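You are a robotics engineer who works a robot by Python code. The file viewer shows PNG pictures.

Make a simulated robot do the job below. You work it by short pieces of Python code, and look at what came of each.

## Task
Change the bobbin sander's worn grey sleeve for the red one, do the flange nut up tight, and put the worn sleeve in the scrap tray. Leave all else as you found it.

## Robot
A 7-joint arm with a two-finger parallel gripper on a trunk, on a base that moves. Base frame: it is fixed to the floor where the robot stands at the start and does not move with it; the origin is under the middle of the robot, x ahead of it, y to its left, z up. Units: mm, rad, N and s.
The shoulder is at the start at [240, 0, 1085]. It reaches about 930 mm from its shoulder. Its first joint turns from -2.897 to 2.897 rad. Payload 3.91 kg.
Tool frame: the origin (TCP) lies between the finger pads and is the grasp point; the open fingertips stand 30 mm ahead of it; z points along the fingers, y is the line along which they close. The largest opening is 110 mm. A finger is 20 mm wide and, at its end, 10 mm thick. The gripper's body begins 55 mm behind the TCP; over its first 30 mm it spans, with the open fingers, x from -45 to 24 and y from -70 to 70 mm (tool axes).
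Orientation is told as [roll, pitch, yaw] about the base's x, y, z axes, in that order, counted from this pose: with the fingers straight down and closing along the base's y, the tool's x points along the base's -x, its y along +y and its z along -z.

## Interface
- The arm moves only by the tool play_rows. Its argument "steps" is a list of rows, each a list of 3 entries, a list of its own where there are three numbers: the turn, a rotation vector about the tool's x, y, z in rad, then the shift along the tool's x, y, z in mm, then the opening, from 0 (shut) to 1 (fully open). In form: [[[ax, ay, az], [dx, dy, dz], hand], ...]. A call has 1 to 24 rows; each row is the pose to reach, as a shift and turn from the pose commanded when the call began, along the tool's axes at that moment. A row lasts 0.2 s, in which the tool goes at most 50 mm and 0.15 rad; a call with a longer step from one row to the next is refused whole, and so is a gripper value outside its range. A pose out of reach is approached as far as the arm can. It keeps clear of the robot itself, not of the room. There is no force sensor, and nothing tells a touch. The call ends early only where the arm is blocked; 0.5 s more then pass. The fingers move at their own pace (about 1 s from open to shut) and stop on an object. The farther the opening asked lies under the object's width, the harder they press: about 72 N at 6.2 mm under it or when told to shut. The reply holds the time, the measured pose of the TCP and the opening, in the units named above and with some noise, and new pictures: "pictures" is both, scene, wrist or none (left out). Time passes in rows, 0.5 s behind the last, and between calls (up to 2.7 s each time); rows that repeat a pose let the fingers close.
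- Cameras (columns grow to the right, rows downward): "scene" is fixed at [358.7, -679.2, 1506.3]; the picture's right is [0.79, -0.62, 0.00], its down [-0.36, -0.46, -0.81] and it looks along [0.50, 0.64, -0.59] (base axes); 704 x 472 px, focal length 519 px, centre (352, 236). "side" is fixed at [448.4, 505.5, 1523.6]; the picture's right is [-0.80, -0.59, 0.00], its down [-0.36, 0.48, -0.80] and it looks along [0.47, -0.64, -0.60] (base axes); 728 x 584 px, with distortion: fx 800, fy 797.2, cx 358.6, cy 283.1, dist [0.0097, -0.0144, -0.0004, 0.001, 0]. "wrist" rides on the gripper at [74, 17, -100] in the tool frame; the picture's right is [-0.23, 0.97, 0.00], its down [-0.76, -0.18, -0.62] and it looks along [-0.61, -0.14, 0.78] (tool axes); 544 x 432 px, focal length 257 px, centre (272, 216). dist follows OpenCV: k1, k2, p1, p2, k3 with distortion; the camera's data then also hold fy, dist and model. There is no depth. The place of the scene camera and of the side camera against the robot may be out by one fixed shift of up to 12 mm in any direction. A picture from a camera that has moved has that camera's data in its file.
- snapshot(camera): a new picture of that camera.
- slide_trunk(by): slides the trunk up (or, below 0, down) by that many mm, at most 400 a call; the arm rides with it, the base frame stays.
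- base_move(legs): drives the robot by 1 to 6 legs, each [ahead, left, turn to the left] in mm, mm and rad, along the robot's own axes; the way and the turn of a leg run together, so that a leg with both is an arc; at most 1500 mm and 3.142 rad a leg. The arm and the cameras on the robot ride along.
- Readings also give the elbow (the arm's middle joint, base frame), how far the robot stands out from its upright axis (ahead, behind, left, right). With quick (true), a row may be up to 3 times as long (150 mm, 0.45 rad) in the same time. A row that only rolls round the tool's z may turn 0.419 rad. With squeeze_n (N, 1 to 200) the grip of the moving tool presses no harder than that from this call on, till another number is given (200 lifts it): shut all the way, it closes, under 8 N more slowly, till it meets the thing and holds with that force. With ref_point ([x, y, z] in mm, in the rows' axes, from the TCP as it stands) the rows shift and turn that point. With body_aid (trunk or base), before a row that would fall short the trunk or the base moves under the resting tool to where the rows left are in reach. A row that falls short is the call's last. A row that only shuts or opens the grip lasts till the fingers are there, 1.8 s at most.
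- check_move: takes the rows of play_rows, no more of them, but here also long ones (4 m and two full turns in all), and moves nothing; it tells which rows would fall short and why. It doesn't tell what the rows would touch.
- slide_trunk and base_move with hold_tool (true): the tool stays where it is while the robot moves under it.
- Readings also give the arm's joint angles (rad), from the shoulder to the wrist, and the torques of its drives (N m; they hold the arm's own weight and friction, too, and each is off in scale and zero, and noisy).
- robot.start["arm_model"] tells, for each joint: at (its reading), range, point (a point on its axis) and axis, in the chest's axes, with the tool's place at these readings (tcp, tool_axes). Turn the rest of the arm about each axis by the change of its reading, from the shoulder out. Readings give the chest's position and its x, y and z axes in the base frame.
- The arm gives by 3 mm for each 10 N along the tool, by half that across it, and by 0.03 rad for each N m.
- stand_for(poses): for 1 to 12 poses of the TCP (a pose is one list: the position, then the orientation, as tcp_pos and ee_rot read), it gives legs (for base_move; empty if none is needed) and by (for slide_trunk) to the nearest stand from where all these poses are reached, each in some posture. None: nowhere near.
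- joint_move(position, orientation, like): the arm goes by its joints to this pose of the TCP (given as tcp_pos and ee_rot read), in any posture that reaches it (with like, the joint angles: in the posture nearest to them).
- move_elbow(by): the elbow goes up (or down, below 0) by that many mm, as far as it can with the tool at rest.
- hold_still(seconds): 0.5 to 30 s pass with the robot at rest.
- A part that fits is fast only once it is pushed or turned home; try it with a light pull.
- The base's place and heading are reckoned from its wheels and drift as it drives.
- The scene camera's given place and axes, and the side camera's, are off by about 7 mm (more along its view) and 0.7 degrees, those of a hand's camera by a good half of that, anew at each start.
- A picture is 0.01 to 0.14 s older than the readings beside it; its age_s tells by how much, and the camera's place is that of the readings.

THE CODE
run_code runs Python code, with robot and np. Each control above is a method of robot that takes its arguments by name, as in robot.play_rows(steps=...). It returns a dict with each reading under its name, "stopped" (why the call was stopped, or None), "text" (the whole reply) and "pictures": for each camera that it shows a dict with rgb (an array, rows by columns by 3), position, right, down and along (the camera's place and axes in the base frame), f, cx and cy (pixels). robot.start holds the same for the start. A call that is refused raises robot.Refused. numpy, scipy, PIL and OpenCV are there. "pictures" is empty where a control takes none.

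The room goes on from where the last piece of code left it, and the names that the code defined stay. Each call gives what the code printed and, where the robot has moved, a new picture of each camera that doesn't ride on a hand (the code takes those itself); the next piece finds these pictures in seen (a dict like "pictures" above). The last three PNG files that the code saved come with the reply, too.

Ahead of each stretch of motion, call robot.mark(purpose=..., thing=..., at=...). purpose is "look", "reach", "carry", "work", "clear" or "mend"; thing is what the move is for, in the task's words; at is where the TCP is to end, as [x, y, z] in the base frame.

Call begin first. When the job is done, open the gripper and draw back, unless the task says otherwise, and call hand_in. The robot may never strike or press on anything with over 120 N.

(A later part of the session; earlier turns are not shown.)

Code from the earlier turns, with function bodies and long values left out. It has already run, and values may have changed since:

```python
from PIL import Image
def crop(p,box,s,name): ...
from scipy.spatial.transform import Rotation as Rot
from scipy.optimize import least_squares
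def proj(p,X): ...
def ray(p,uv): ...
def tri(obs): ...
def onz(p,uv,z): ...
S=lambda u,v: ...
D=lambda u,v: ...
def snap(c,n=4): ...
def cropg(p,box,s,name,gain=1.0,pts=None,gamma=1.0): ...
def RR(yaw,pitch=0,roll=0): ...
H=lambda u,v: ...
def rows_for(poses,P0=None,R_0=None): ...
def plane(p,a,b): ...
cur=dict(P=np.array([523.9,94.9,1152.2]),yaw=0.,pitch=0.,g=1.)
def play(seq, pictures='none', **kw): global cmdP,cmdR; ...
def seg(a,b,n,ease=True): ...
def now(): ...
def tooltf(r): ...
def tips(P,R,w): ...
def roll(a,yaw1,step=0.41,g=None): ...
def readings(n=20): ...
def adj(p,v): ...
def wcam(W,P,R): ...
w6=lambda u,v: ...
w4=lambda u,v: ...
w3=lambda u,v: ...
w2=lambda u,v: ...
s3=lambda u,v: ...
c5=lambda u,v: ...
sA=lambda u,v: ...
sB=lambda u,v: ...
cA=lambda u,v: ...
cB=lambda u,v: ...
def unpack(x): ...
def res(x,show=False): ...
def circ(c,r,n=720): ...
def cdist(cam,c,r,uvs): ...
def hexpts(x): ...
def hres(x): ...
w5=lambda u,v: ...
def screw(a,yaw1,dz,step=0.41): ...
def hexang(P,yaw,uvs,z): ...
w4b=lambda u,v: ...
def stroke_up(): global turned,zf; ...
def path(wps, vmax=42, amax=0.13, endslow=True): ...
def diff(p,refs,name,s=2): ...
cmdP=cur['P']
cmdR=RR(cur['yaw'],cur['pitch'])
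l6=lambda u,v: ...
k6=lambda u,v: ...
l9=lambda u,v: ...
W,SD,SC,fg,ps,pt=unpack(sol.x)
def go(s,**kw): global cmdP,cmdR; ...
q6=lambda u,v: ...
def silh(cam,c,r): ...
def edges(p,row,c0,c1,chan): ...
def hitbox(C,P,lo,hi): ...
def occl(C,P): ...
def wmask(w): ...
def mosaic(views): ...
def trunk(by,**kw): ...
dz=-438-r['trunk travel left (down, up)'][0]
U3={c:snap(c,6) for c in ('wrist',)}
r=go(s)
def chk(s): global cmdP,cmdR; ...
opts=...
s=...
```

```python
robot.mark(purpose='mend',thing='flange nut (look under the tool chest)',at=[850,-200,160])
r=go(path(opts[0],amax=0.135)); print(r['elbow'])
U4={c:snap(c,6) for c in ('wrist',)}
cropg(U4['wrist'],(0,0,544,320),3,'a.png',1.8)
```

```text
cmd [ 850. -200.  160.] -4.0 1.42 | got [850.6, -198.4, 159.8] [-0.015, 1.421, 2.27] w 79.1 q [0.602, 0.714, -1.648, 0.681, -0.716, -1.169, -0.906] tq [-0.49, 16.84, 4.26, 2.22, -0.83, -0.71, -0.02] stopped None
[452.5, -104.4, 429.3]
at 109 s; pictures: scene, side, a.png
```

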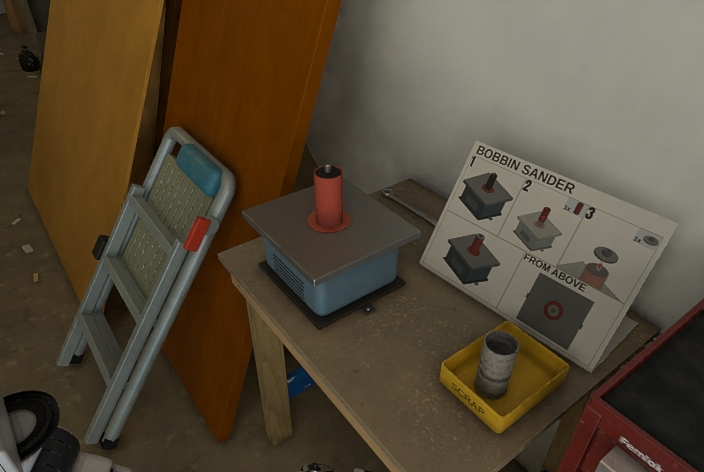

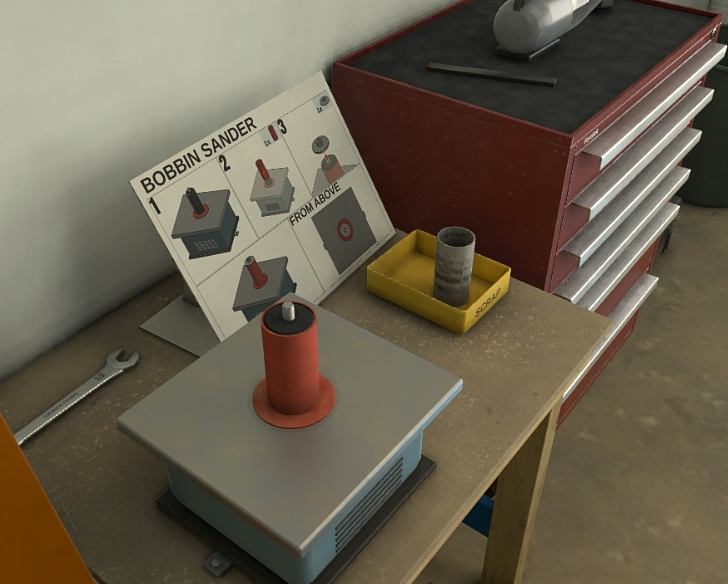

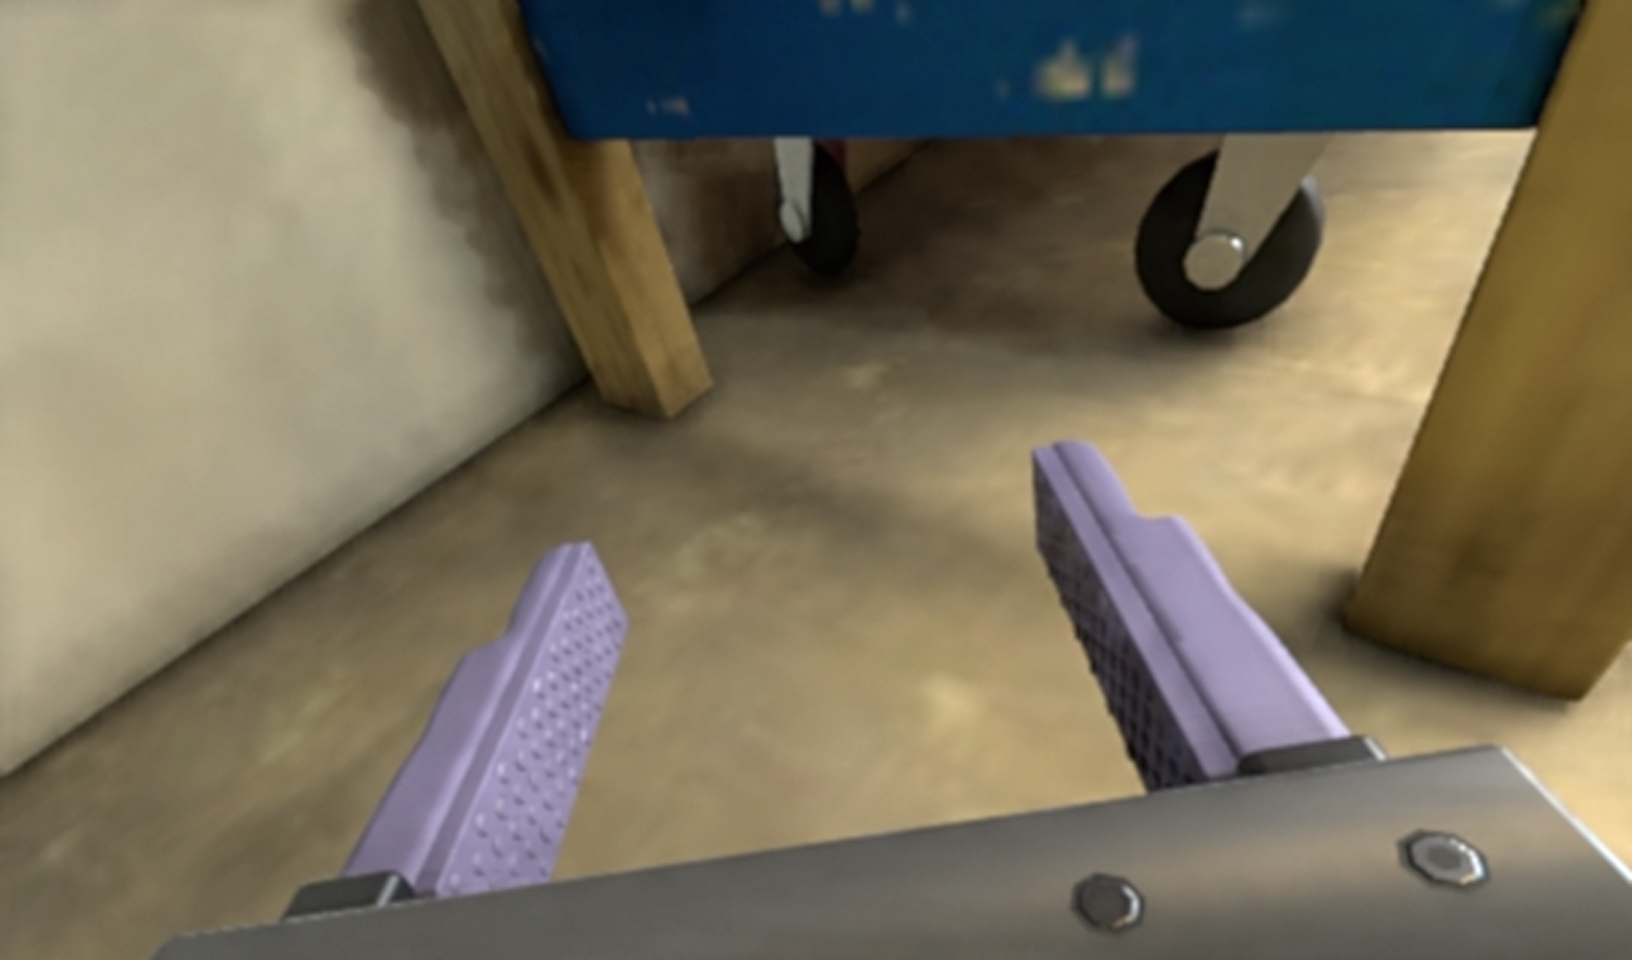

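```python
V={c:snap(c,10) for c in ('side','scene')}
cropg(V['side'],(110,250,260,380),8,'a.png',1.8)
cropg(V['scene'],(0,0,200,320),4,'b.png',2.6)
cropg(V['side'],(560,0,728,584),2,'c.png',1.8)
```

```text
at 109 s; pictures: a.png, b.png, c.png
```

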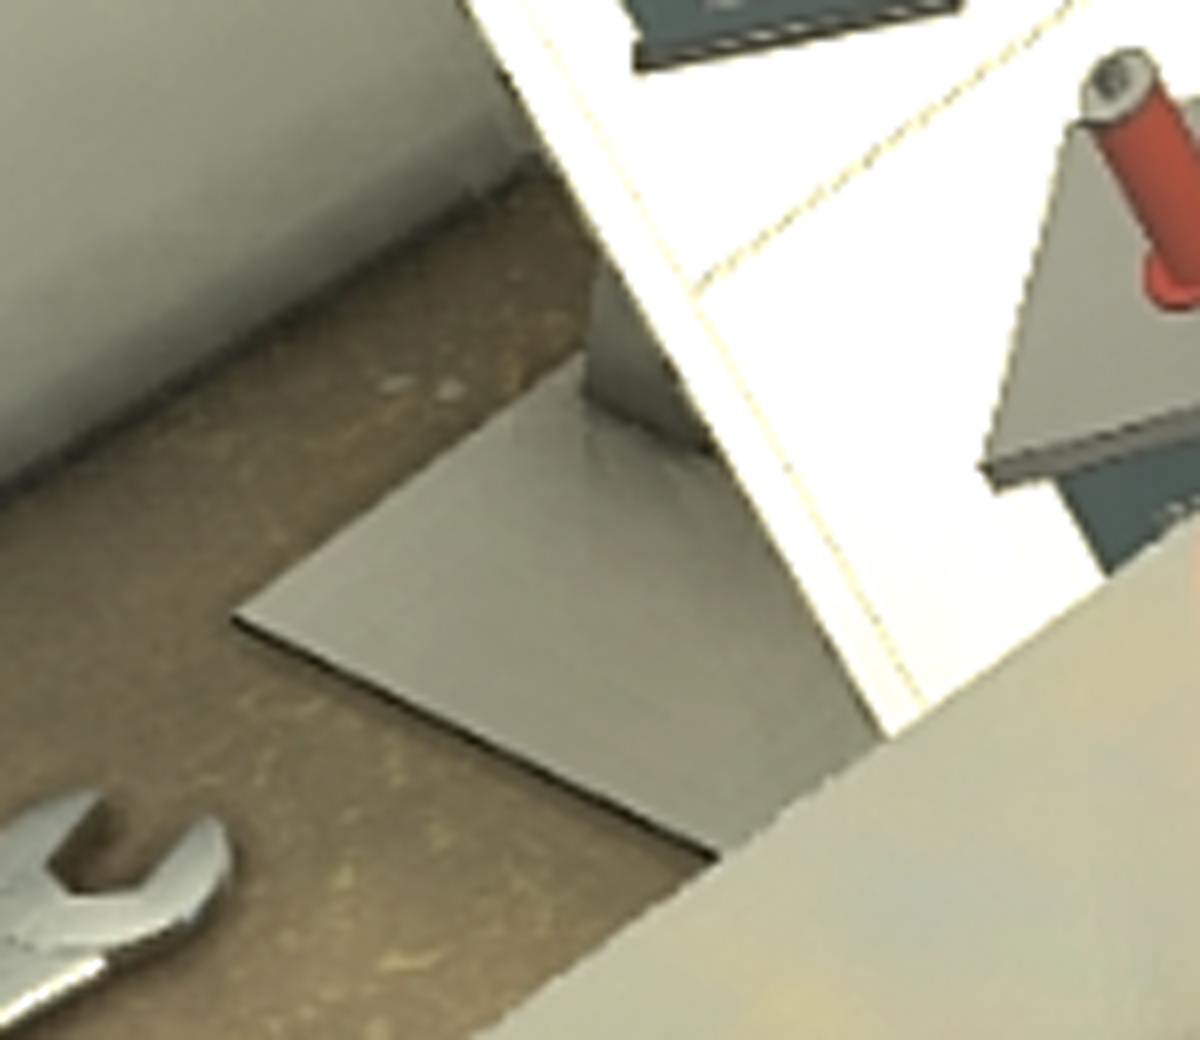

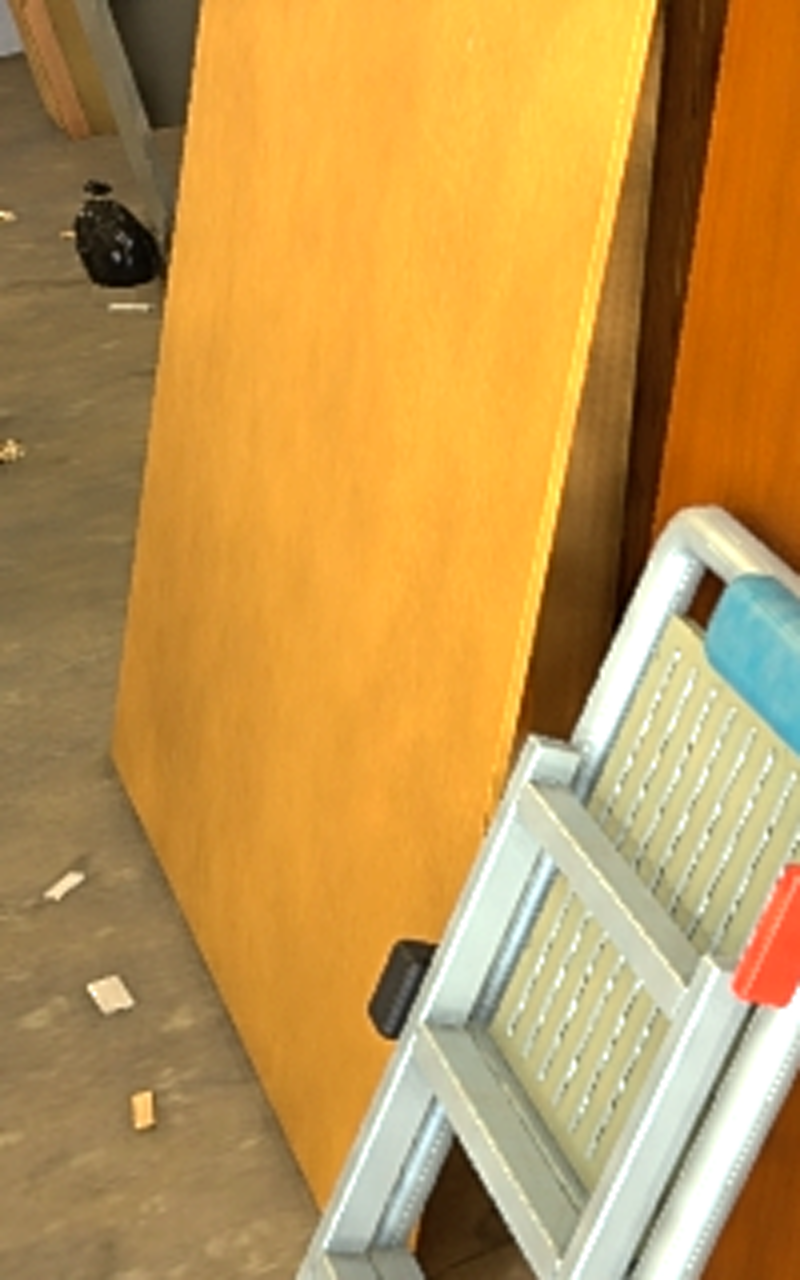

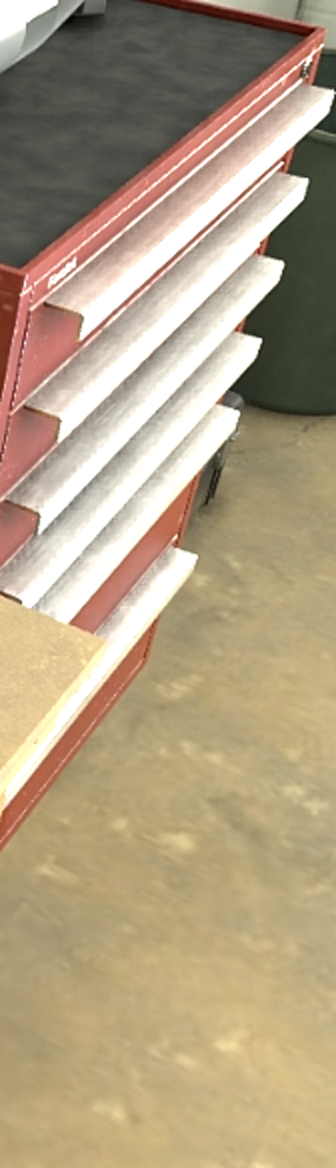

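```python
robot.mark(purpose='mend',thing='flange nut (look at the floor behind the robot)',at=[500,-150,620])
opts=[[([720,-170,190],-3.7,0.9,0.4),([580,-150,220],-3.3,0.25,0.1),([500,-150,240],-3.14,-0.5,0.0)],
[([740,-220,200],-3.8,0.8,0.4),([590,-200,220],-3.4,0.2,0.1),([500,-150,240],-3.14,-0.5,0.0)]]
for o in opts:
    s=path(o,amax=0.135); t=chk(s); print(len(s),t)
    if t.startswith('every'):
        r=go(s); print(r['elbow']); break
```

```text
19 every row is in reach
cmd [ 500. -150.  240.] -3.14 -0.5 | got [501.0, -148.8, 240.1] [0.002, -0.499, 3.142] w 0.1 q [1.213, 1.511, -2.316, 1.887, 1.595, -1.274, -2.501] tq [0.69, 14.86, 6.58, 1.17, 0.27, -0.44, -0.06] stopped None
[387.8, -326.3, 655.1]
at 114 s; pictures: scene, side
```

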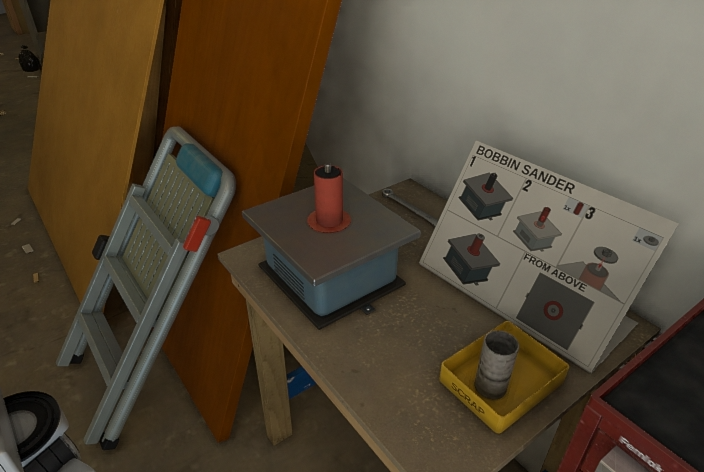

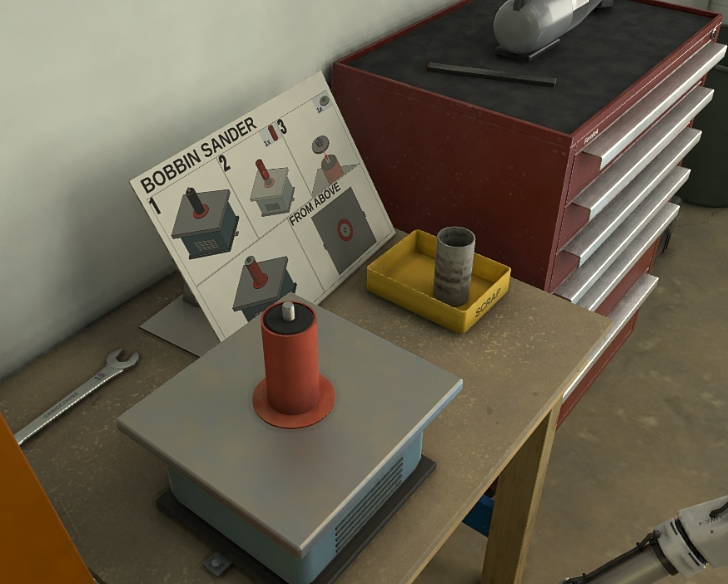

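```python
U5=snap('wrist',6)
r=robot.slide_trunk(by=382); print(r['text'])
dz=-218-r['trunk travel left (down, up)'][0]; print(dz)
cur['P']=cur['P']+[0,0,dz]
U6=snap('wrist',6)
def up(p,name,g=1.3,rows=320):
    a=cropg(p,(0,0,544,rows),3,name,g); Image.fromarray(a[::-1,::-1]).save(name)
up(U5,'a.png'); up(U6,'b.png')
```

```text
t: 119.0
tcp_pos: [501.5, -149.5, 621.3]
ee_rot: [0.002, -0.499, 3.142]
gripper_width: 0.1
joint angles: [1.216, 1.503, -2.318, 1.883, 1.588, -1.274, -2.501]
joint torques: [0.38, 16.27, 7.11, 1.61, 0.39, -0.46, 0.0]
elbow: [389.2, -326.8, 1035.8]
trunk travel left (down, up): [-600.0, 82.0]
robot x, y, heading: [1.4, 1.5, 0.003]
stands out: [661.0, 340.0, 340.0, 399.0]
chest position: [140.1, -0.9, 1083.9]
chest axes: [[1.0, 0.0, 0.0001], [0.0, 1.0, 0.0], [-0.0001, 0.0, 1.0]]
382.0
at 119 s; pictures: scene, side, a.png, b.png
```

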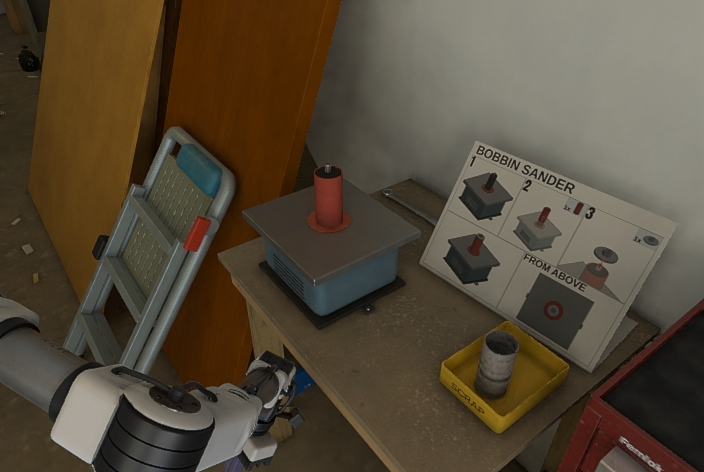

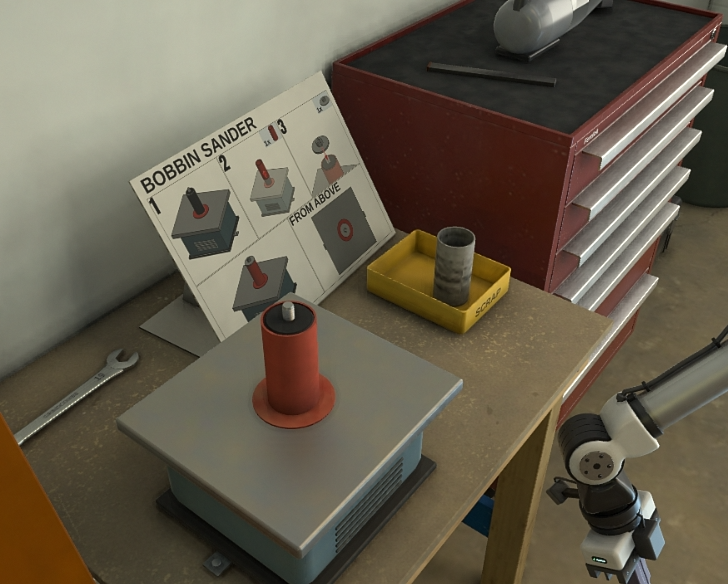

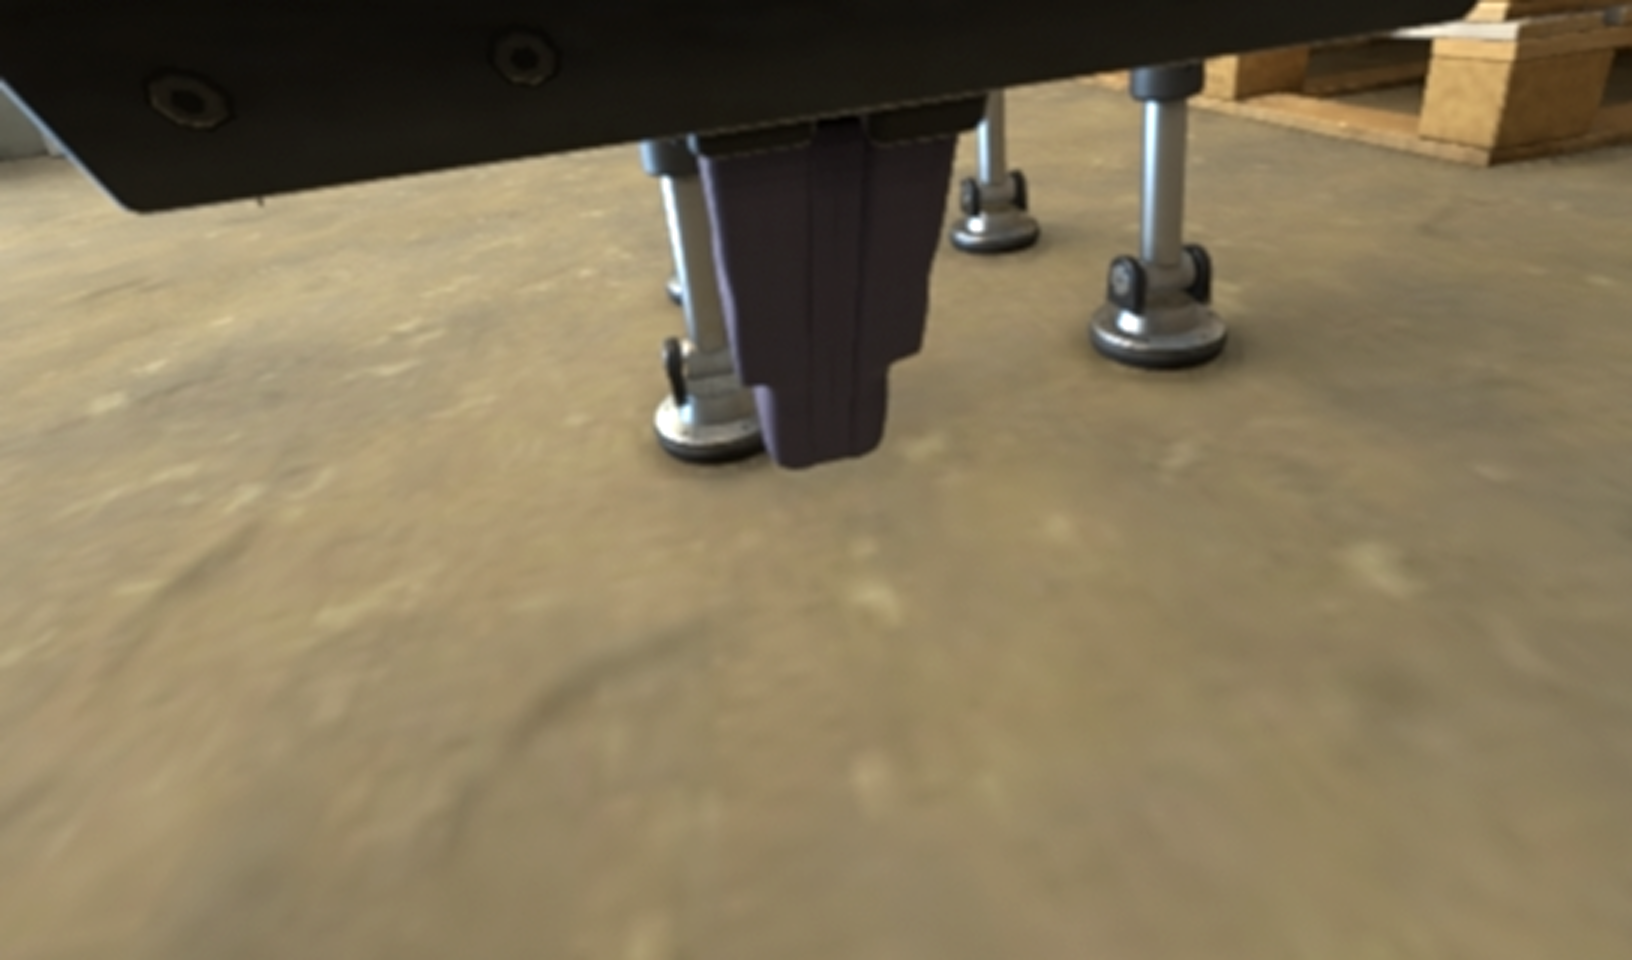

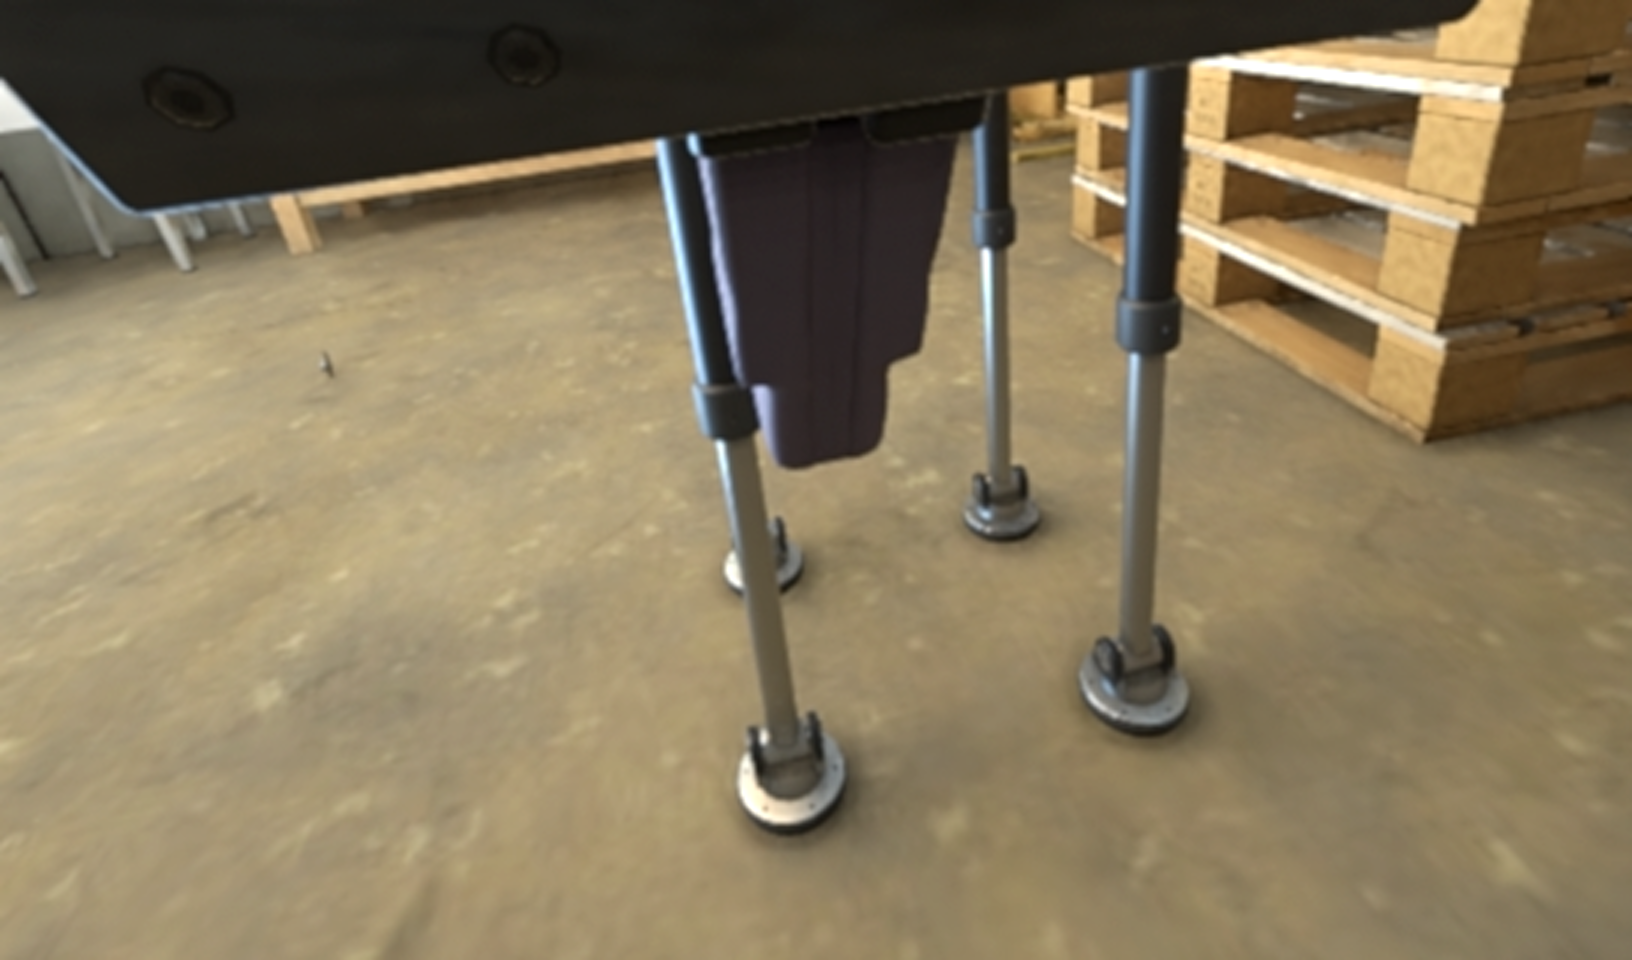

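```python
U7=snap('wrist',16)
a=cropg(U7,(415,180,455,220),20,'a.png',1.4); Image.fromarray(a[::-1,::-1]).save('a.png')
cam=wcam(W,np.array([501.,-149.5,621.7]),RR(-3.141,-0.499))
print(onz(cam,(435.5,199),28),onz(cam,(434,194.5),0))
cam5=wcam(W,np.array([501.,-149.5,240]),RR(-3.141,-0.499))
print(onz(cam5,((1632-261)/3,(960-206)/3),0))
for nm,uv in dict(f1=(790,790),f2=(1135,695),f3=(763,570),f4=(1002,520),pal=(1425,440),pal2=(1075,235),tableleg=(305,250),chair=(190,270),chair2=(25,295),wall=(100,255)).items(): print(nm,onz(cam,((1632-uv[0])/3,(960-uv[1])/3),5).round())
```

```text
[-1065.44805898  -993.25211991    28.        ] [-1053.59870812  -989.36307838     0.        ]
[-1050.35418362  -985.99582452     0.        ]
f1 [ 134. -171.    5.]
f2 [131. 169.   5.]
f3 [-155. -157.    5.]
f4 [-148.  155.    5.]
pal [-117.  752.    5.]
pal2 [-1102.   769.     5.]
tableleg [-2236. -1493.     5.]
chair [-2206. -1846.     5.]
chair2 [-2218. -2352.     5.]
wall [-2677. -2399.     5.]
at 119 s; pictures: a.png
```

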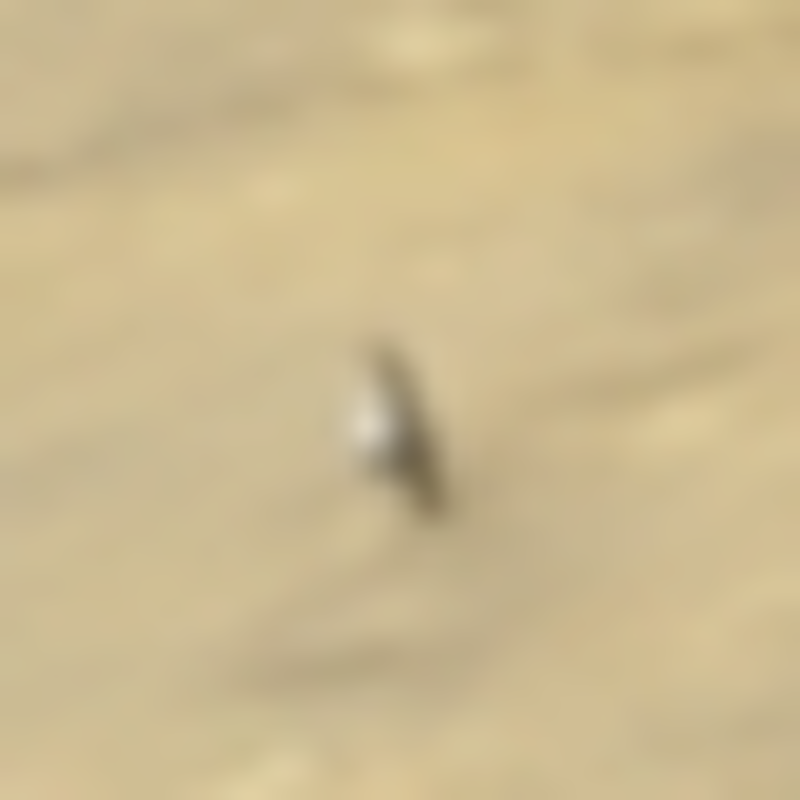

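```python
BASE=np.array([1.4,1.5,0.003])
def drive(legs,**kw):
    global BASE
    r=robot.base_move(legs=legs,**kw); print(r['text'])
    b=np.array(r['robot x, y, heading'],float); d=b[2]-BASE[2]
    want=sum(l[2] for l in legs); d+=2*np.pi*np.round((want-d)/(2*np.pi))
    Rz=Rot.from_euler('z',d).as_matrix()
    cur['P']=Rz@(cur['P']-[BASE[0],BASE[1],0])+[b[0],b[1],0]; cur['yaw']+=d; BASE=b
    print('tracked',cur); return r
robot.mark(purpose='mend',thing='flange nut (drive to it)',at=[-1055,-990,200])
r=drive([[-770,-455,0],[0,0,-2.06]])
U8=snap('wrist',4); cropg(U8,(0,0,544,320),2,'a.png',1.3)
```

```text
t: 128.8
tcp_pos: [-1156.6, -849.4, 621.8]
ee_rot: [-0.001, -0.5, 1.117]
gripper_width: 0.1
joint angles: [1.216, 1.504, -2.316, 1.885, 1.59, -1.274, -2.501]
joint torques: [-0.33, 15.9, 6.6, 1.34, 0.31, -0.41, -0.02]
elbow: [-1266.6, -669.9, 1036.9]
trunk travel left (down, up): [-600.0, 83.0]
robot x, y, heading: [-799.9, -465.3, -2.032]
stands out: [661.0, 340.0, 340.0, 399.0]
chest position: [-863.4, -592.8, 1084.8]
chest axes: [[-0.4386, -0.8987, 0.0], [0.8987, -0.4386, 0.0001], [0.0, 0.0, 1.0]]
tracked {'P': array([-1158.59667095,  -843.30913779,   622.        ]), 'yaw': np.float64(-5.175000000000001), 'pitch': np.float64(-0.5), 'g': 6.938893903907228e-18}
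at 129 s; pictures: scene, side, a.png
```

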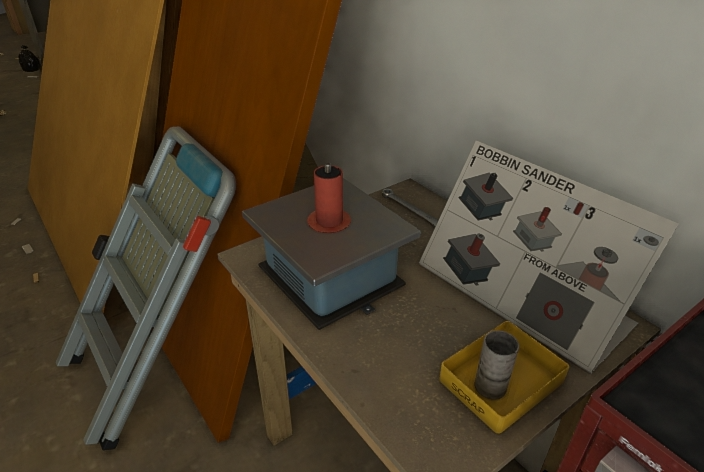

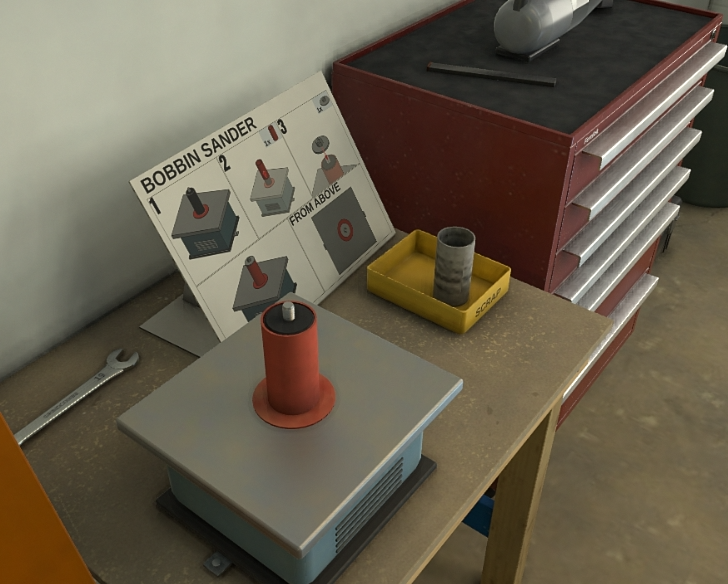

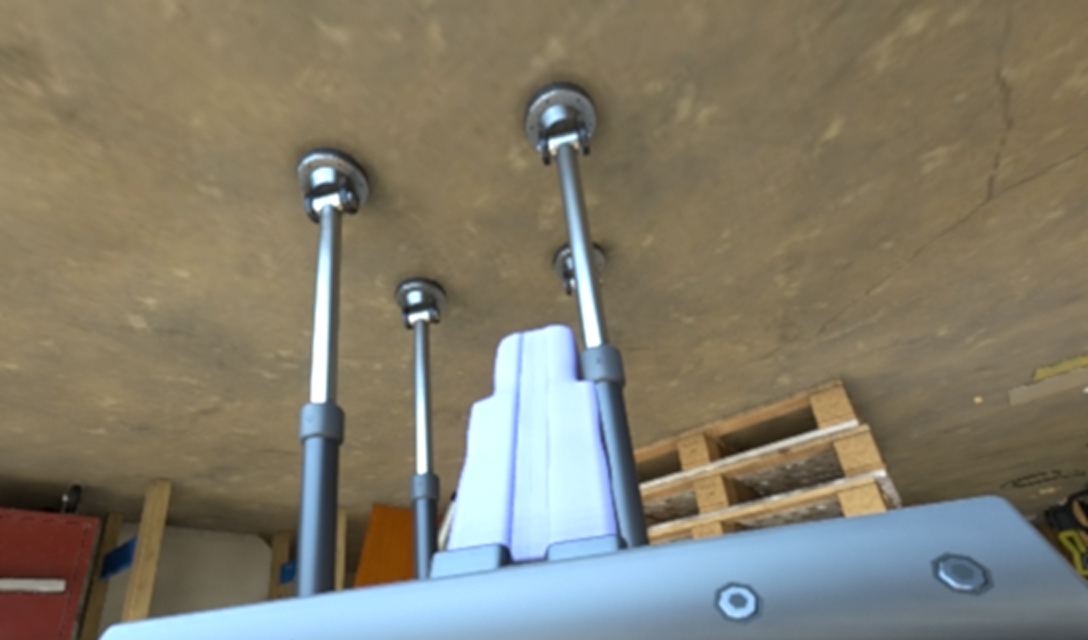

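```python
cur.update(P=np.array([-1156.6,-849.4,621.8]),yaw=1.117-2*np.pi,pitch=-0.5,g=0.)
robot.mark(purpose='mend',thing='flange nut (reach down to it)',at=[-1055,-990,170])
s=path([([-1055,-990,550],-5.4,0,0.)],amax=0.135)
r=go(s); print(r['elbow'])
U9=snap('wrist',4)
t0=r['trunk travel left (down, up)'][0]
r=robot.slide_trunk(by=-380); print(r['text'])
dz=t0-r['trunk travel left (down, up)'][0]; print(dz)
cur['P']=cur['P']+[0,0,dz]
U10=snap('wrist',4); cropg(U9,(0,0,544,320),2,'a.png',1.3); cropg(U10,(0,0,544,320),3,'b.png',1.3)
```

```text
cmd [-1055.  -990.   550.] -5.4 0.0 | got [-1054.0, -991.3, 551.5] [0.001, 0.0, 0.885] w 0.1 q [1.009, 1.246, -2.285, 1.904, 0.956, -1.068, -1.728] tq [1.03, 14.22, 7.01, 2.69, -0.09, -0.05, -0.15] stopped None
[-1236.1, -742.6, 949.7]
t: 135.9
tcp_pos: [-1054.7, -991.2, 171.3]
ee_rot: [-0.001, 0.0, 0.885]
gripper_width: 0.1
joint angles: [1.007, 1.243, -2.285, 1.901, 0.955, -1.066, -1.731]
joint torques: [-0.58, 13.3, 7.02, 2.54, 0.02, -0.05, -0.1]
elbow: [-1235.2, -744.1, 568.3]
trunk travel left (down, up): [-220.0, 463.0]
robot x, y, heading: [-799.9, -465.3, -2.032]
stands out: [678.0, 340.0, 340.0, 340.0]
chest position: [-863.0, -591.6, 706.3]
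chest axes: [[-0.4382, -0.8989, 0.0], [0.8989, -0.4382, 0.0], [0.0, 0.0, 1.0]]
-380.0
at 136 s; pictures: scene, side, a.png, b.png
```

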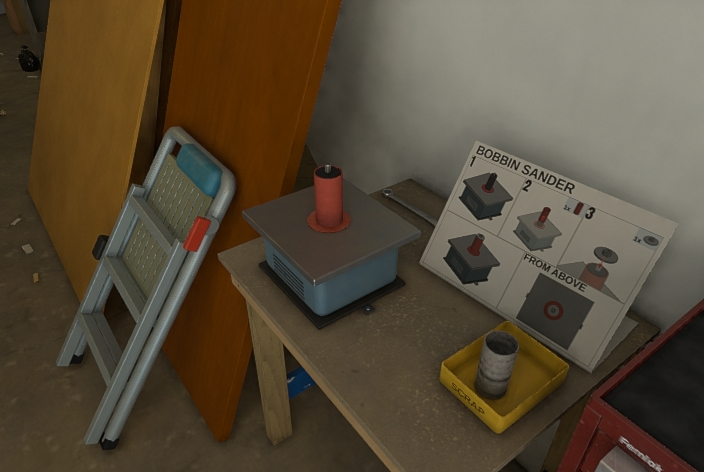

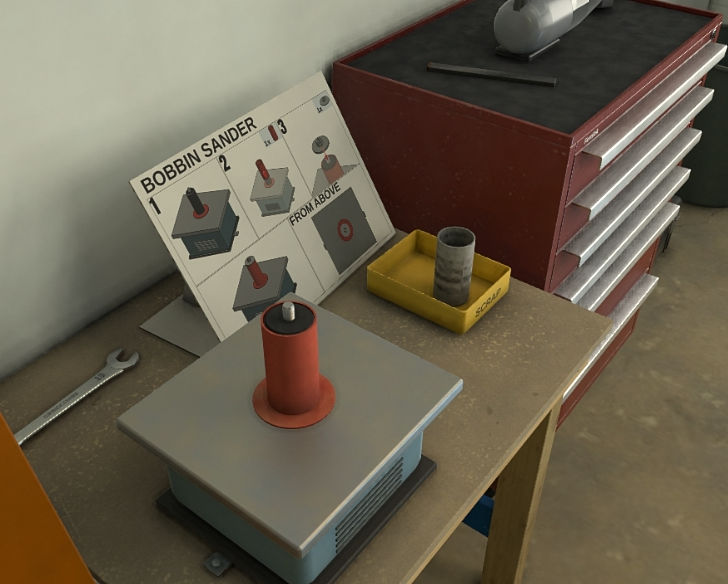

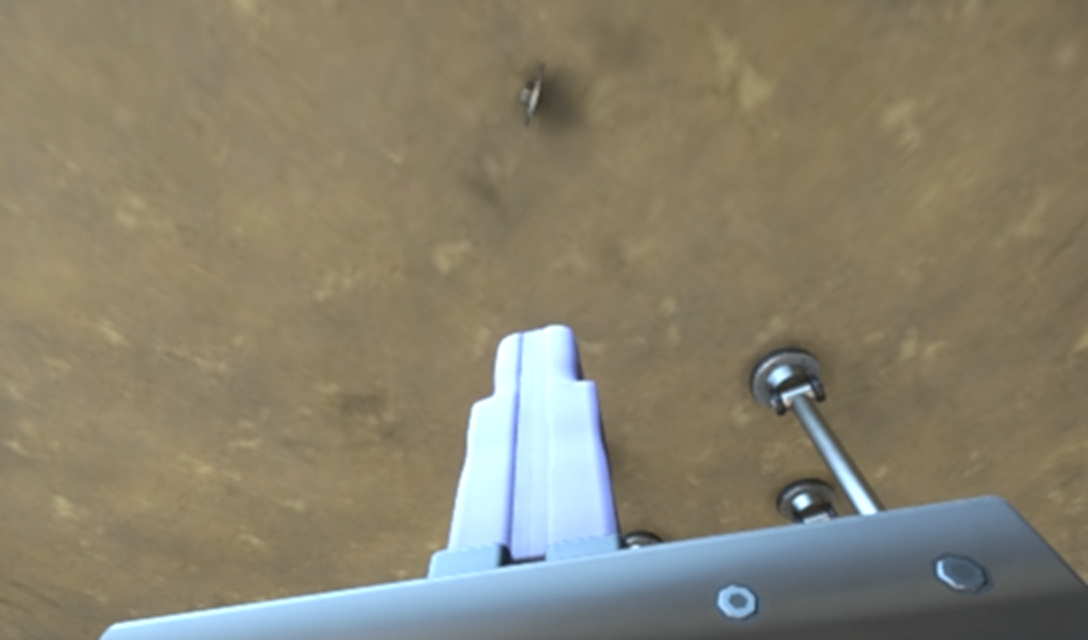

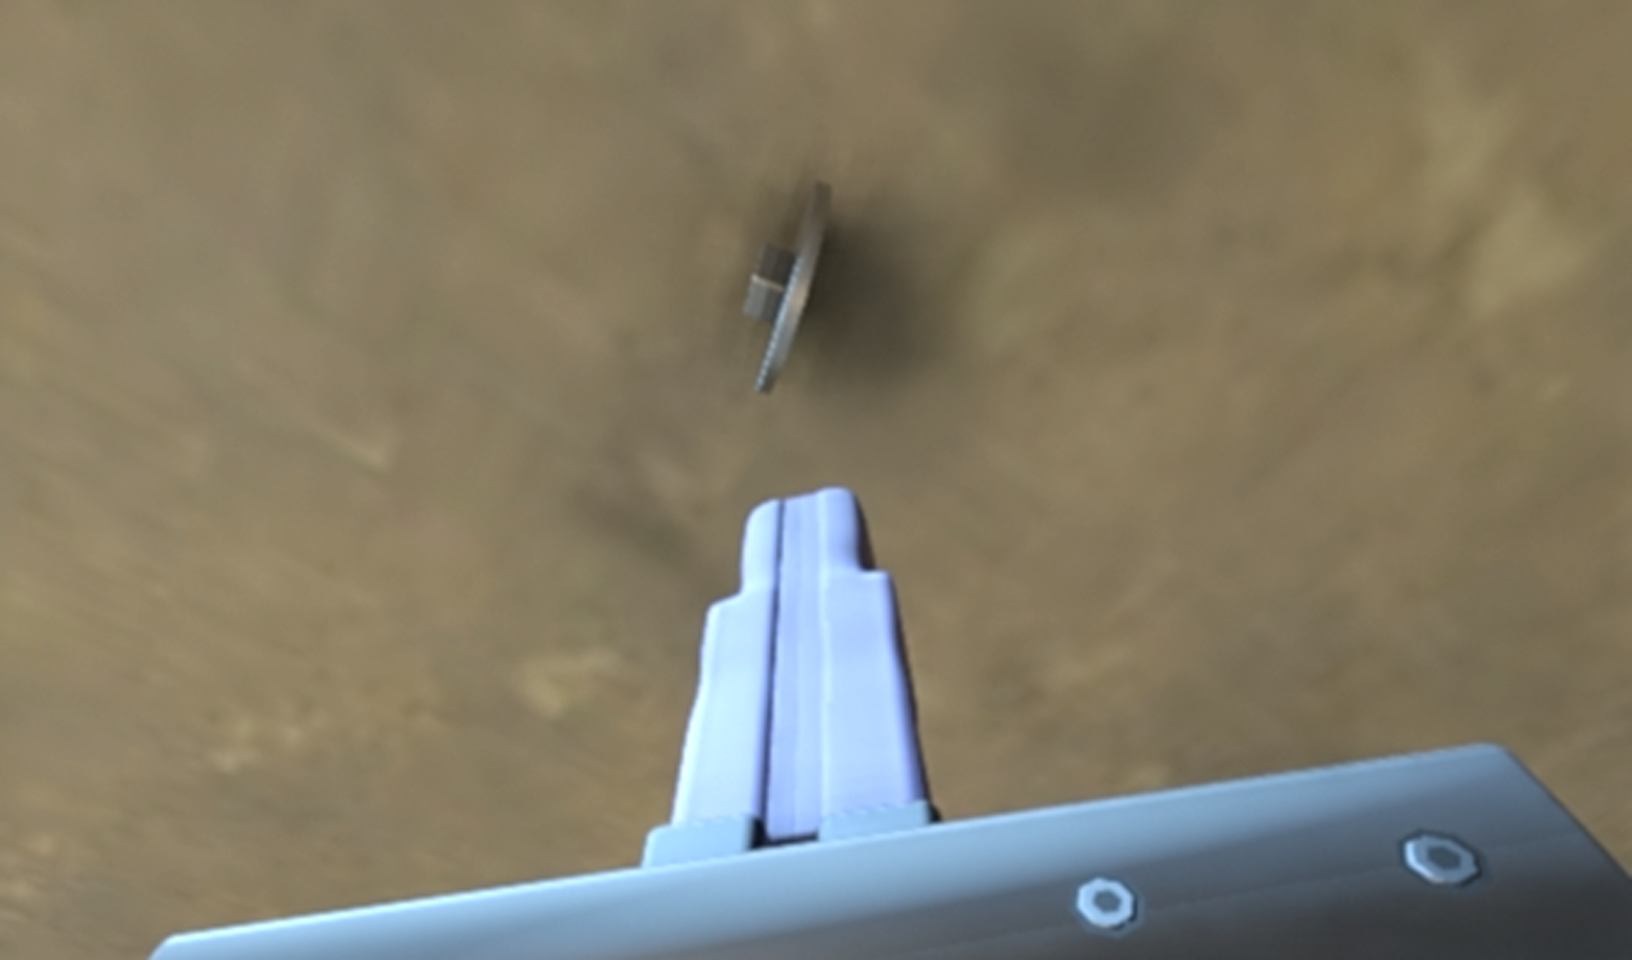

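```python
cam=wcam(W,np.array([-1055,-990,170.5]),RR(-5.4))
e1=onz(cam,(823/3,183/3),29); e2=onz(cam,(763/3,391/3),29); hx_=onz(cam,(753/3,282/3),29)
cn=(e1+e2)/2; t=(e2-e1)/np.linalg.norm(e2-e1); ax=np.array([t[1],-t[0],0]); ax*=np.sign(ax@(hx_-cn))
print(e1,e2,np.linalg.norm(e2-e1),cn,ax,ax@(hx_-cn),np.arctan2(ax[1],ax[0]))
print(RR(-5.4).T@ax)
cropg(U10,(230,50,310,140),10,'a.png',1.5)
```

```text
[-1090.51897902 -1014.0026389     29.        ] [-1035.55729549  -994.52646177    29.        ] 58.31044615951456 [-1063.03813726 -1004.26455034    29.        ] [ 0.33400837 -0.94257011  0.        ] 11.159433684008059 -1.2302433411480522
[ 0.51639197 -0.85635234  0.        ]
at 136 s; pictures: a.png
```

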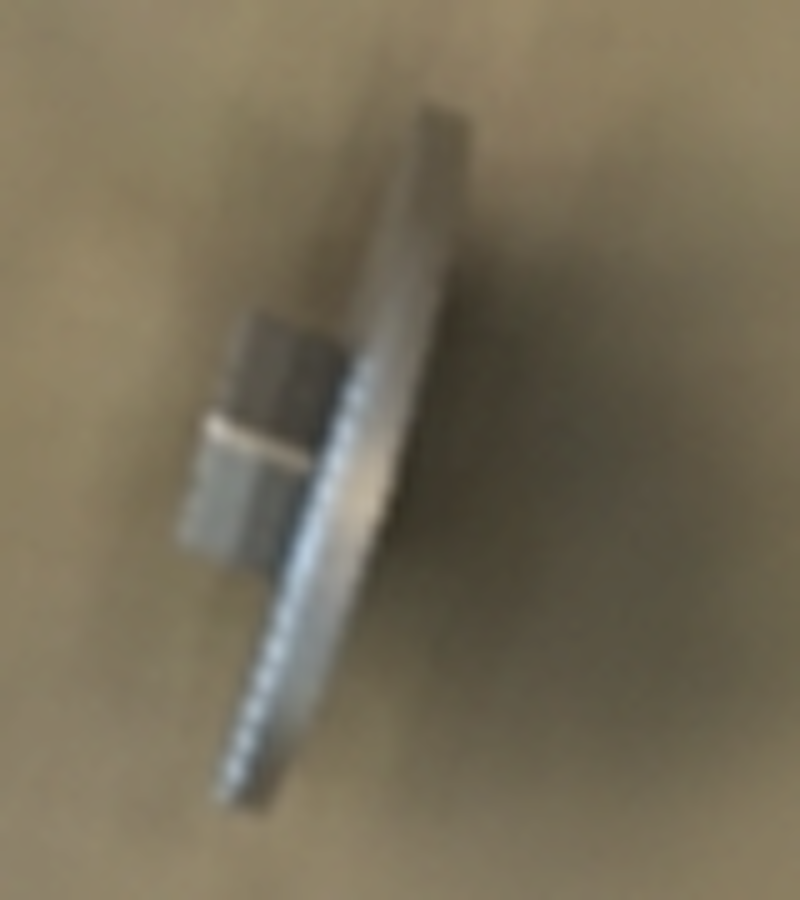

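```python
YF=-5.943
c2=np.array([cn[0],cn[1],0.])
robot.mark(purpose='mend',thing='flange nut (lay it flat)',at=(c2-31*ax+[0,0,85]).tolist())
s=path([(c2+27*ax+[0,0,110],YF+0.1,0,0.),(c2+27*ax+[0,0,78],YF,0,0.)],vmax=30,amax=0.135)
s+=[(c2+d*ax+[0,0,78],YF,0,0.) for d in (24,18,12,7,2,-4,-12)]
s+=[(c2-22*ax+[0,0,82],YF,0,0.36),(c2-31*ax+[0,0,85],YF,0,0.36)]
r=go(s)
X1=snap('wrist',4); cropg(X1,(150,40,400,240),4,'a.png',1.4)
```

```text
cmd [-1073.4  -975.     85. ] -5.943 0 | got [-1071.8, -975.5, 85.6] [-0.002, 0.0, 0.339] w 39.9 q [1.101, 1.033, -2.316, 1.674, 0.836, -1.016, -1.358] tq [-0.6, 11.76, 6.38, 3.06, 0.08, -0.18, -0.09] stopped None
at 140 s; pictures: scene, side, a.png
```

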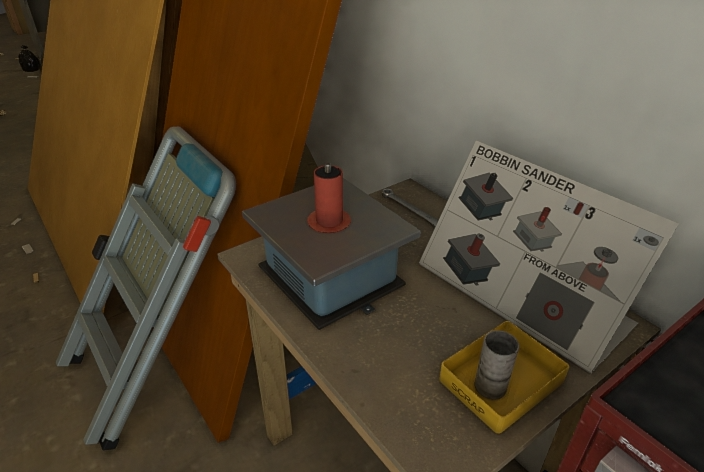

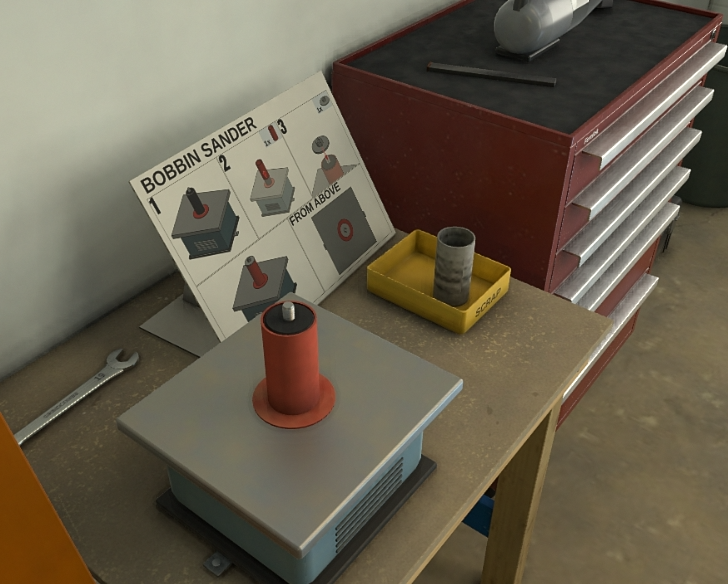

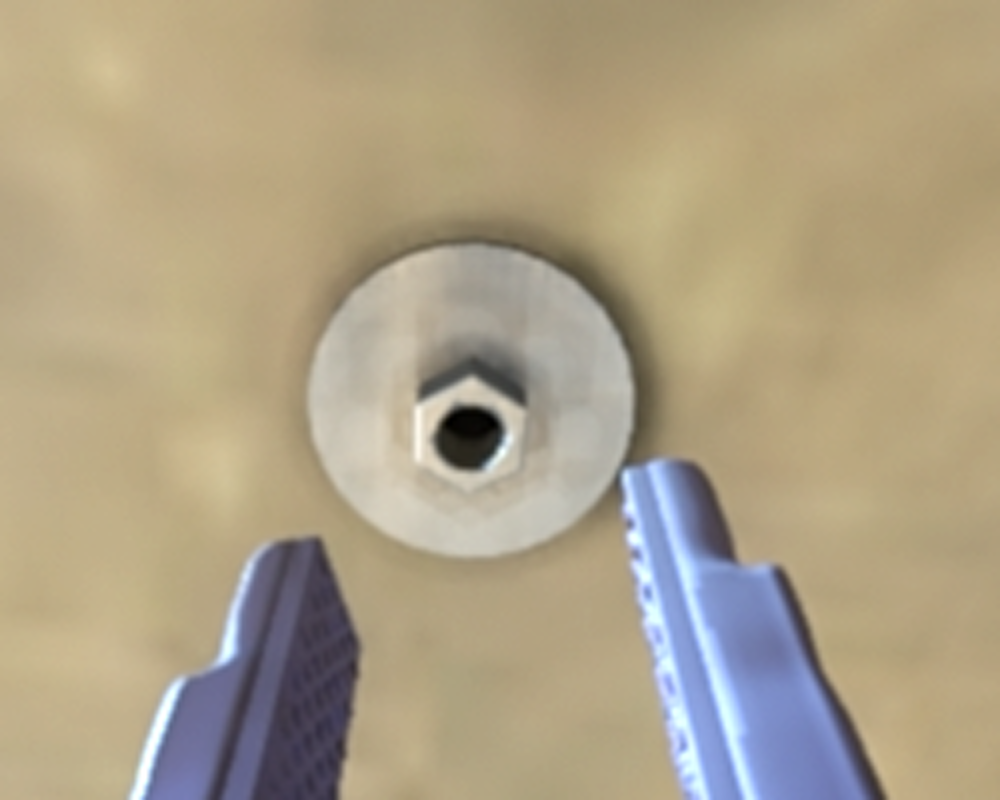

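```python
x4=lambda u,v:(150+u/4,40+v/4)
cam=wcam(W,cur['P'],RR(cur['yaw']))
f=least_squares(lambda x:cdist(cam,x[:3],29.03,[x4(308,395),x4(472,242),x4(635,395),x4(472,557),x4(358,285),x4(588,287),x4(356,510),x4(590,508)]),[-1073,-975,4]); print(f.x,f.fun.round(1))
zt=f.x[2]
hp=[x4(416,408),x4(472,376),x4(526,408),x4(522,464),x4(469,492),x4(416,464)]
a,q=hexang(cur['P'],cur['yaw'],hp+hp[:1],zt+9.8); print(a,q[:6].mean(0),q.round(1))
cands=[a+k*np.pi/3 for k in range(-9,0)]; print(np.round(cands,3))
```

```text
[-1072.8879134   -977.22383472     3.64986582] [ 0.  -0.2 -0.1  0.1 -0.1  0.3  0.1 -0.2]
0.09477041471386542 [-1073.0876483   -977.48803815    13.44986582] [[-1077.1  -987.     13.4]
 [-1083.6  -978.3    13.4]
 [-1079.2  -968.7    13.4]
 [-1069.1  -968.     13.4]
 [-1062.7  -976.6    13.4]
 [-1067.   -986.3    13.4]
 [-1077.1  -987.     13.4]]
[-9.33  -8.283 -7.236 -6.188 -5.141 -4.094 -3.047 -2.    -0.952]
at 140 s; pictures: none, as the robot has not moved
```

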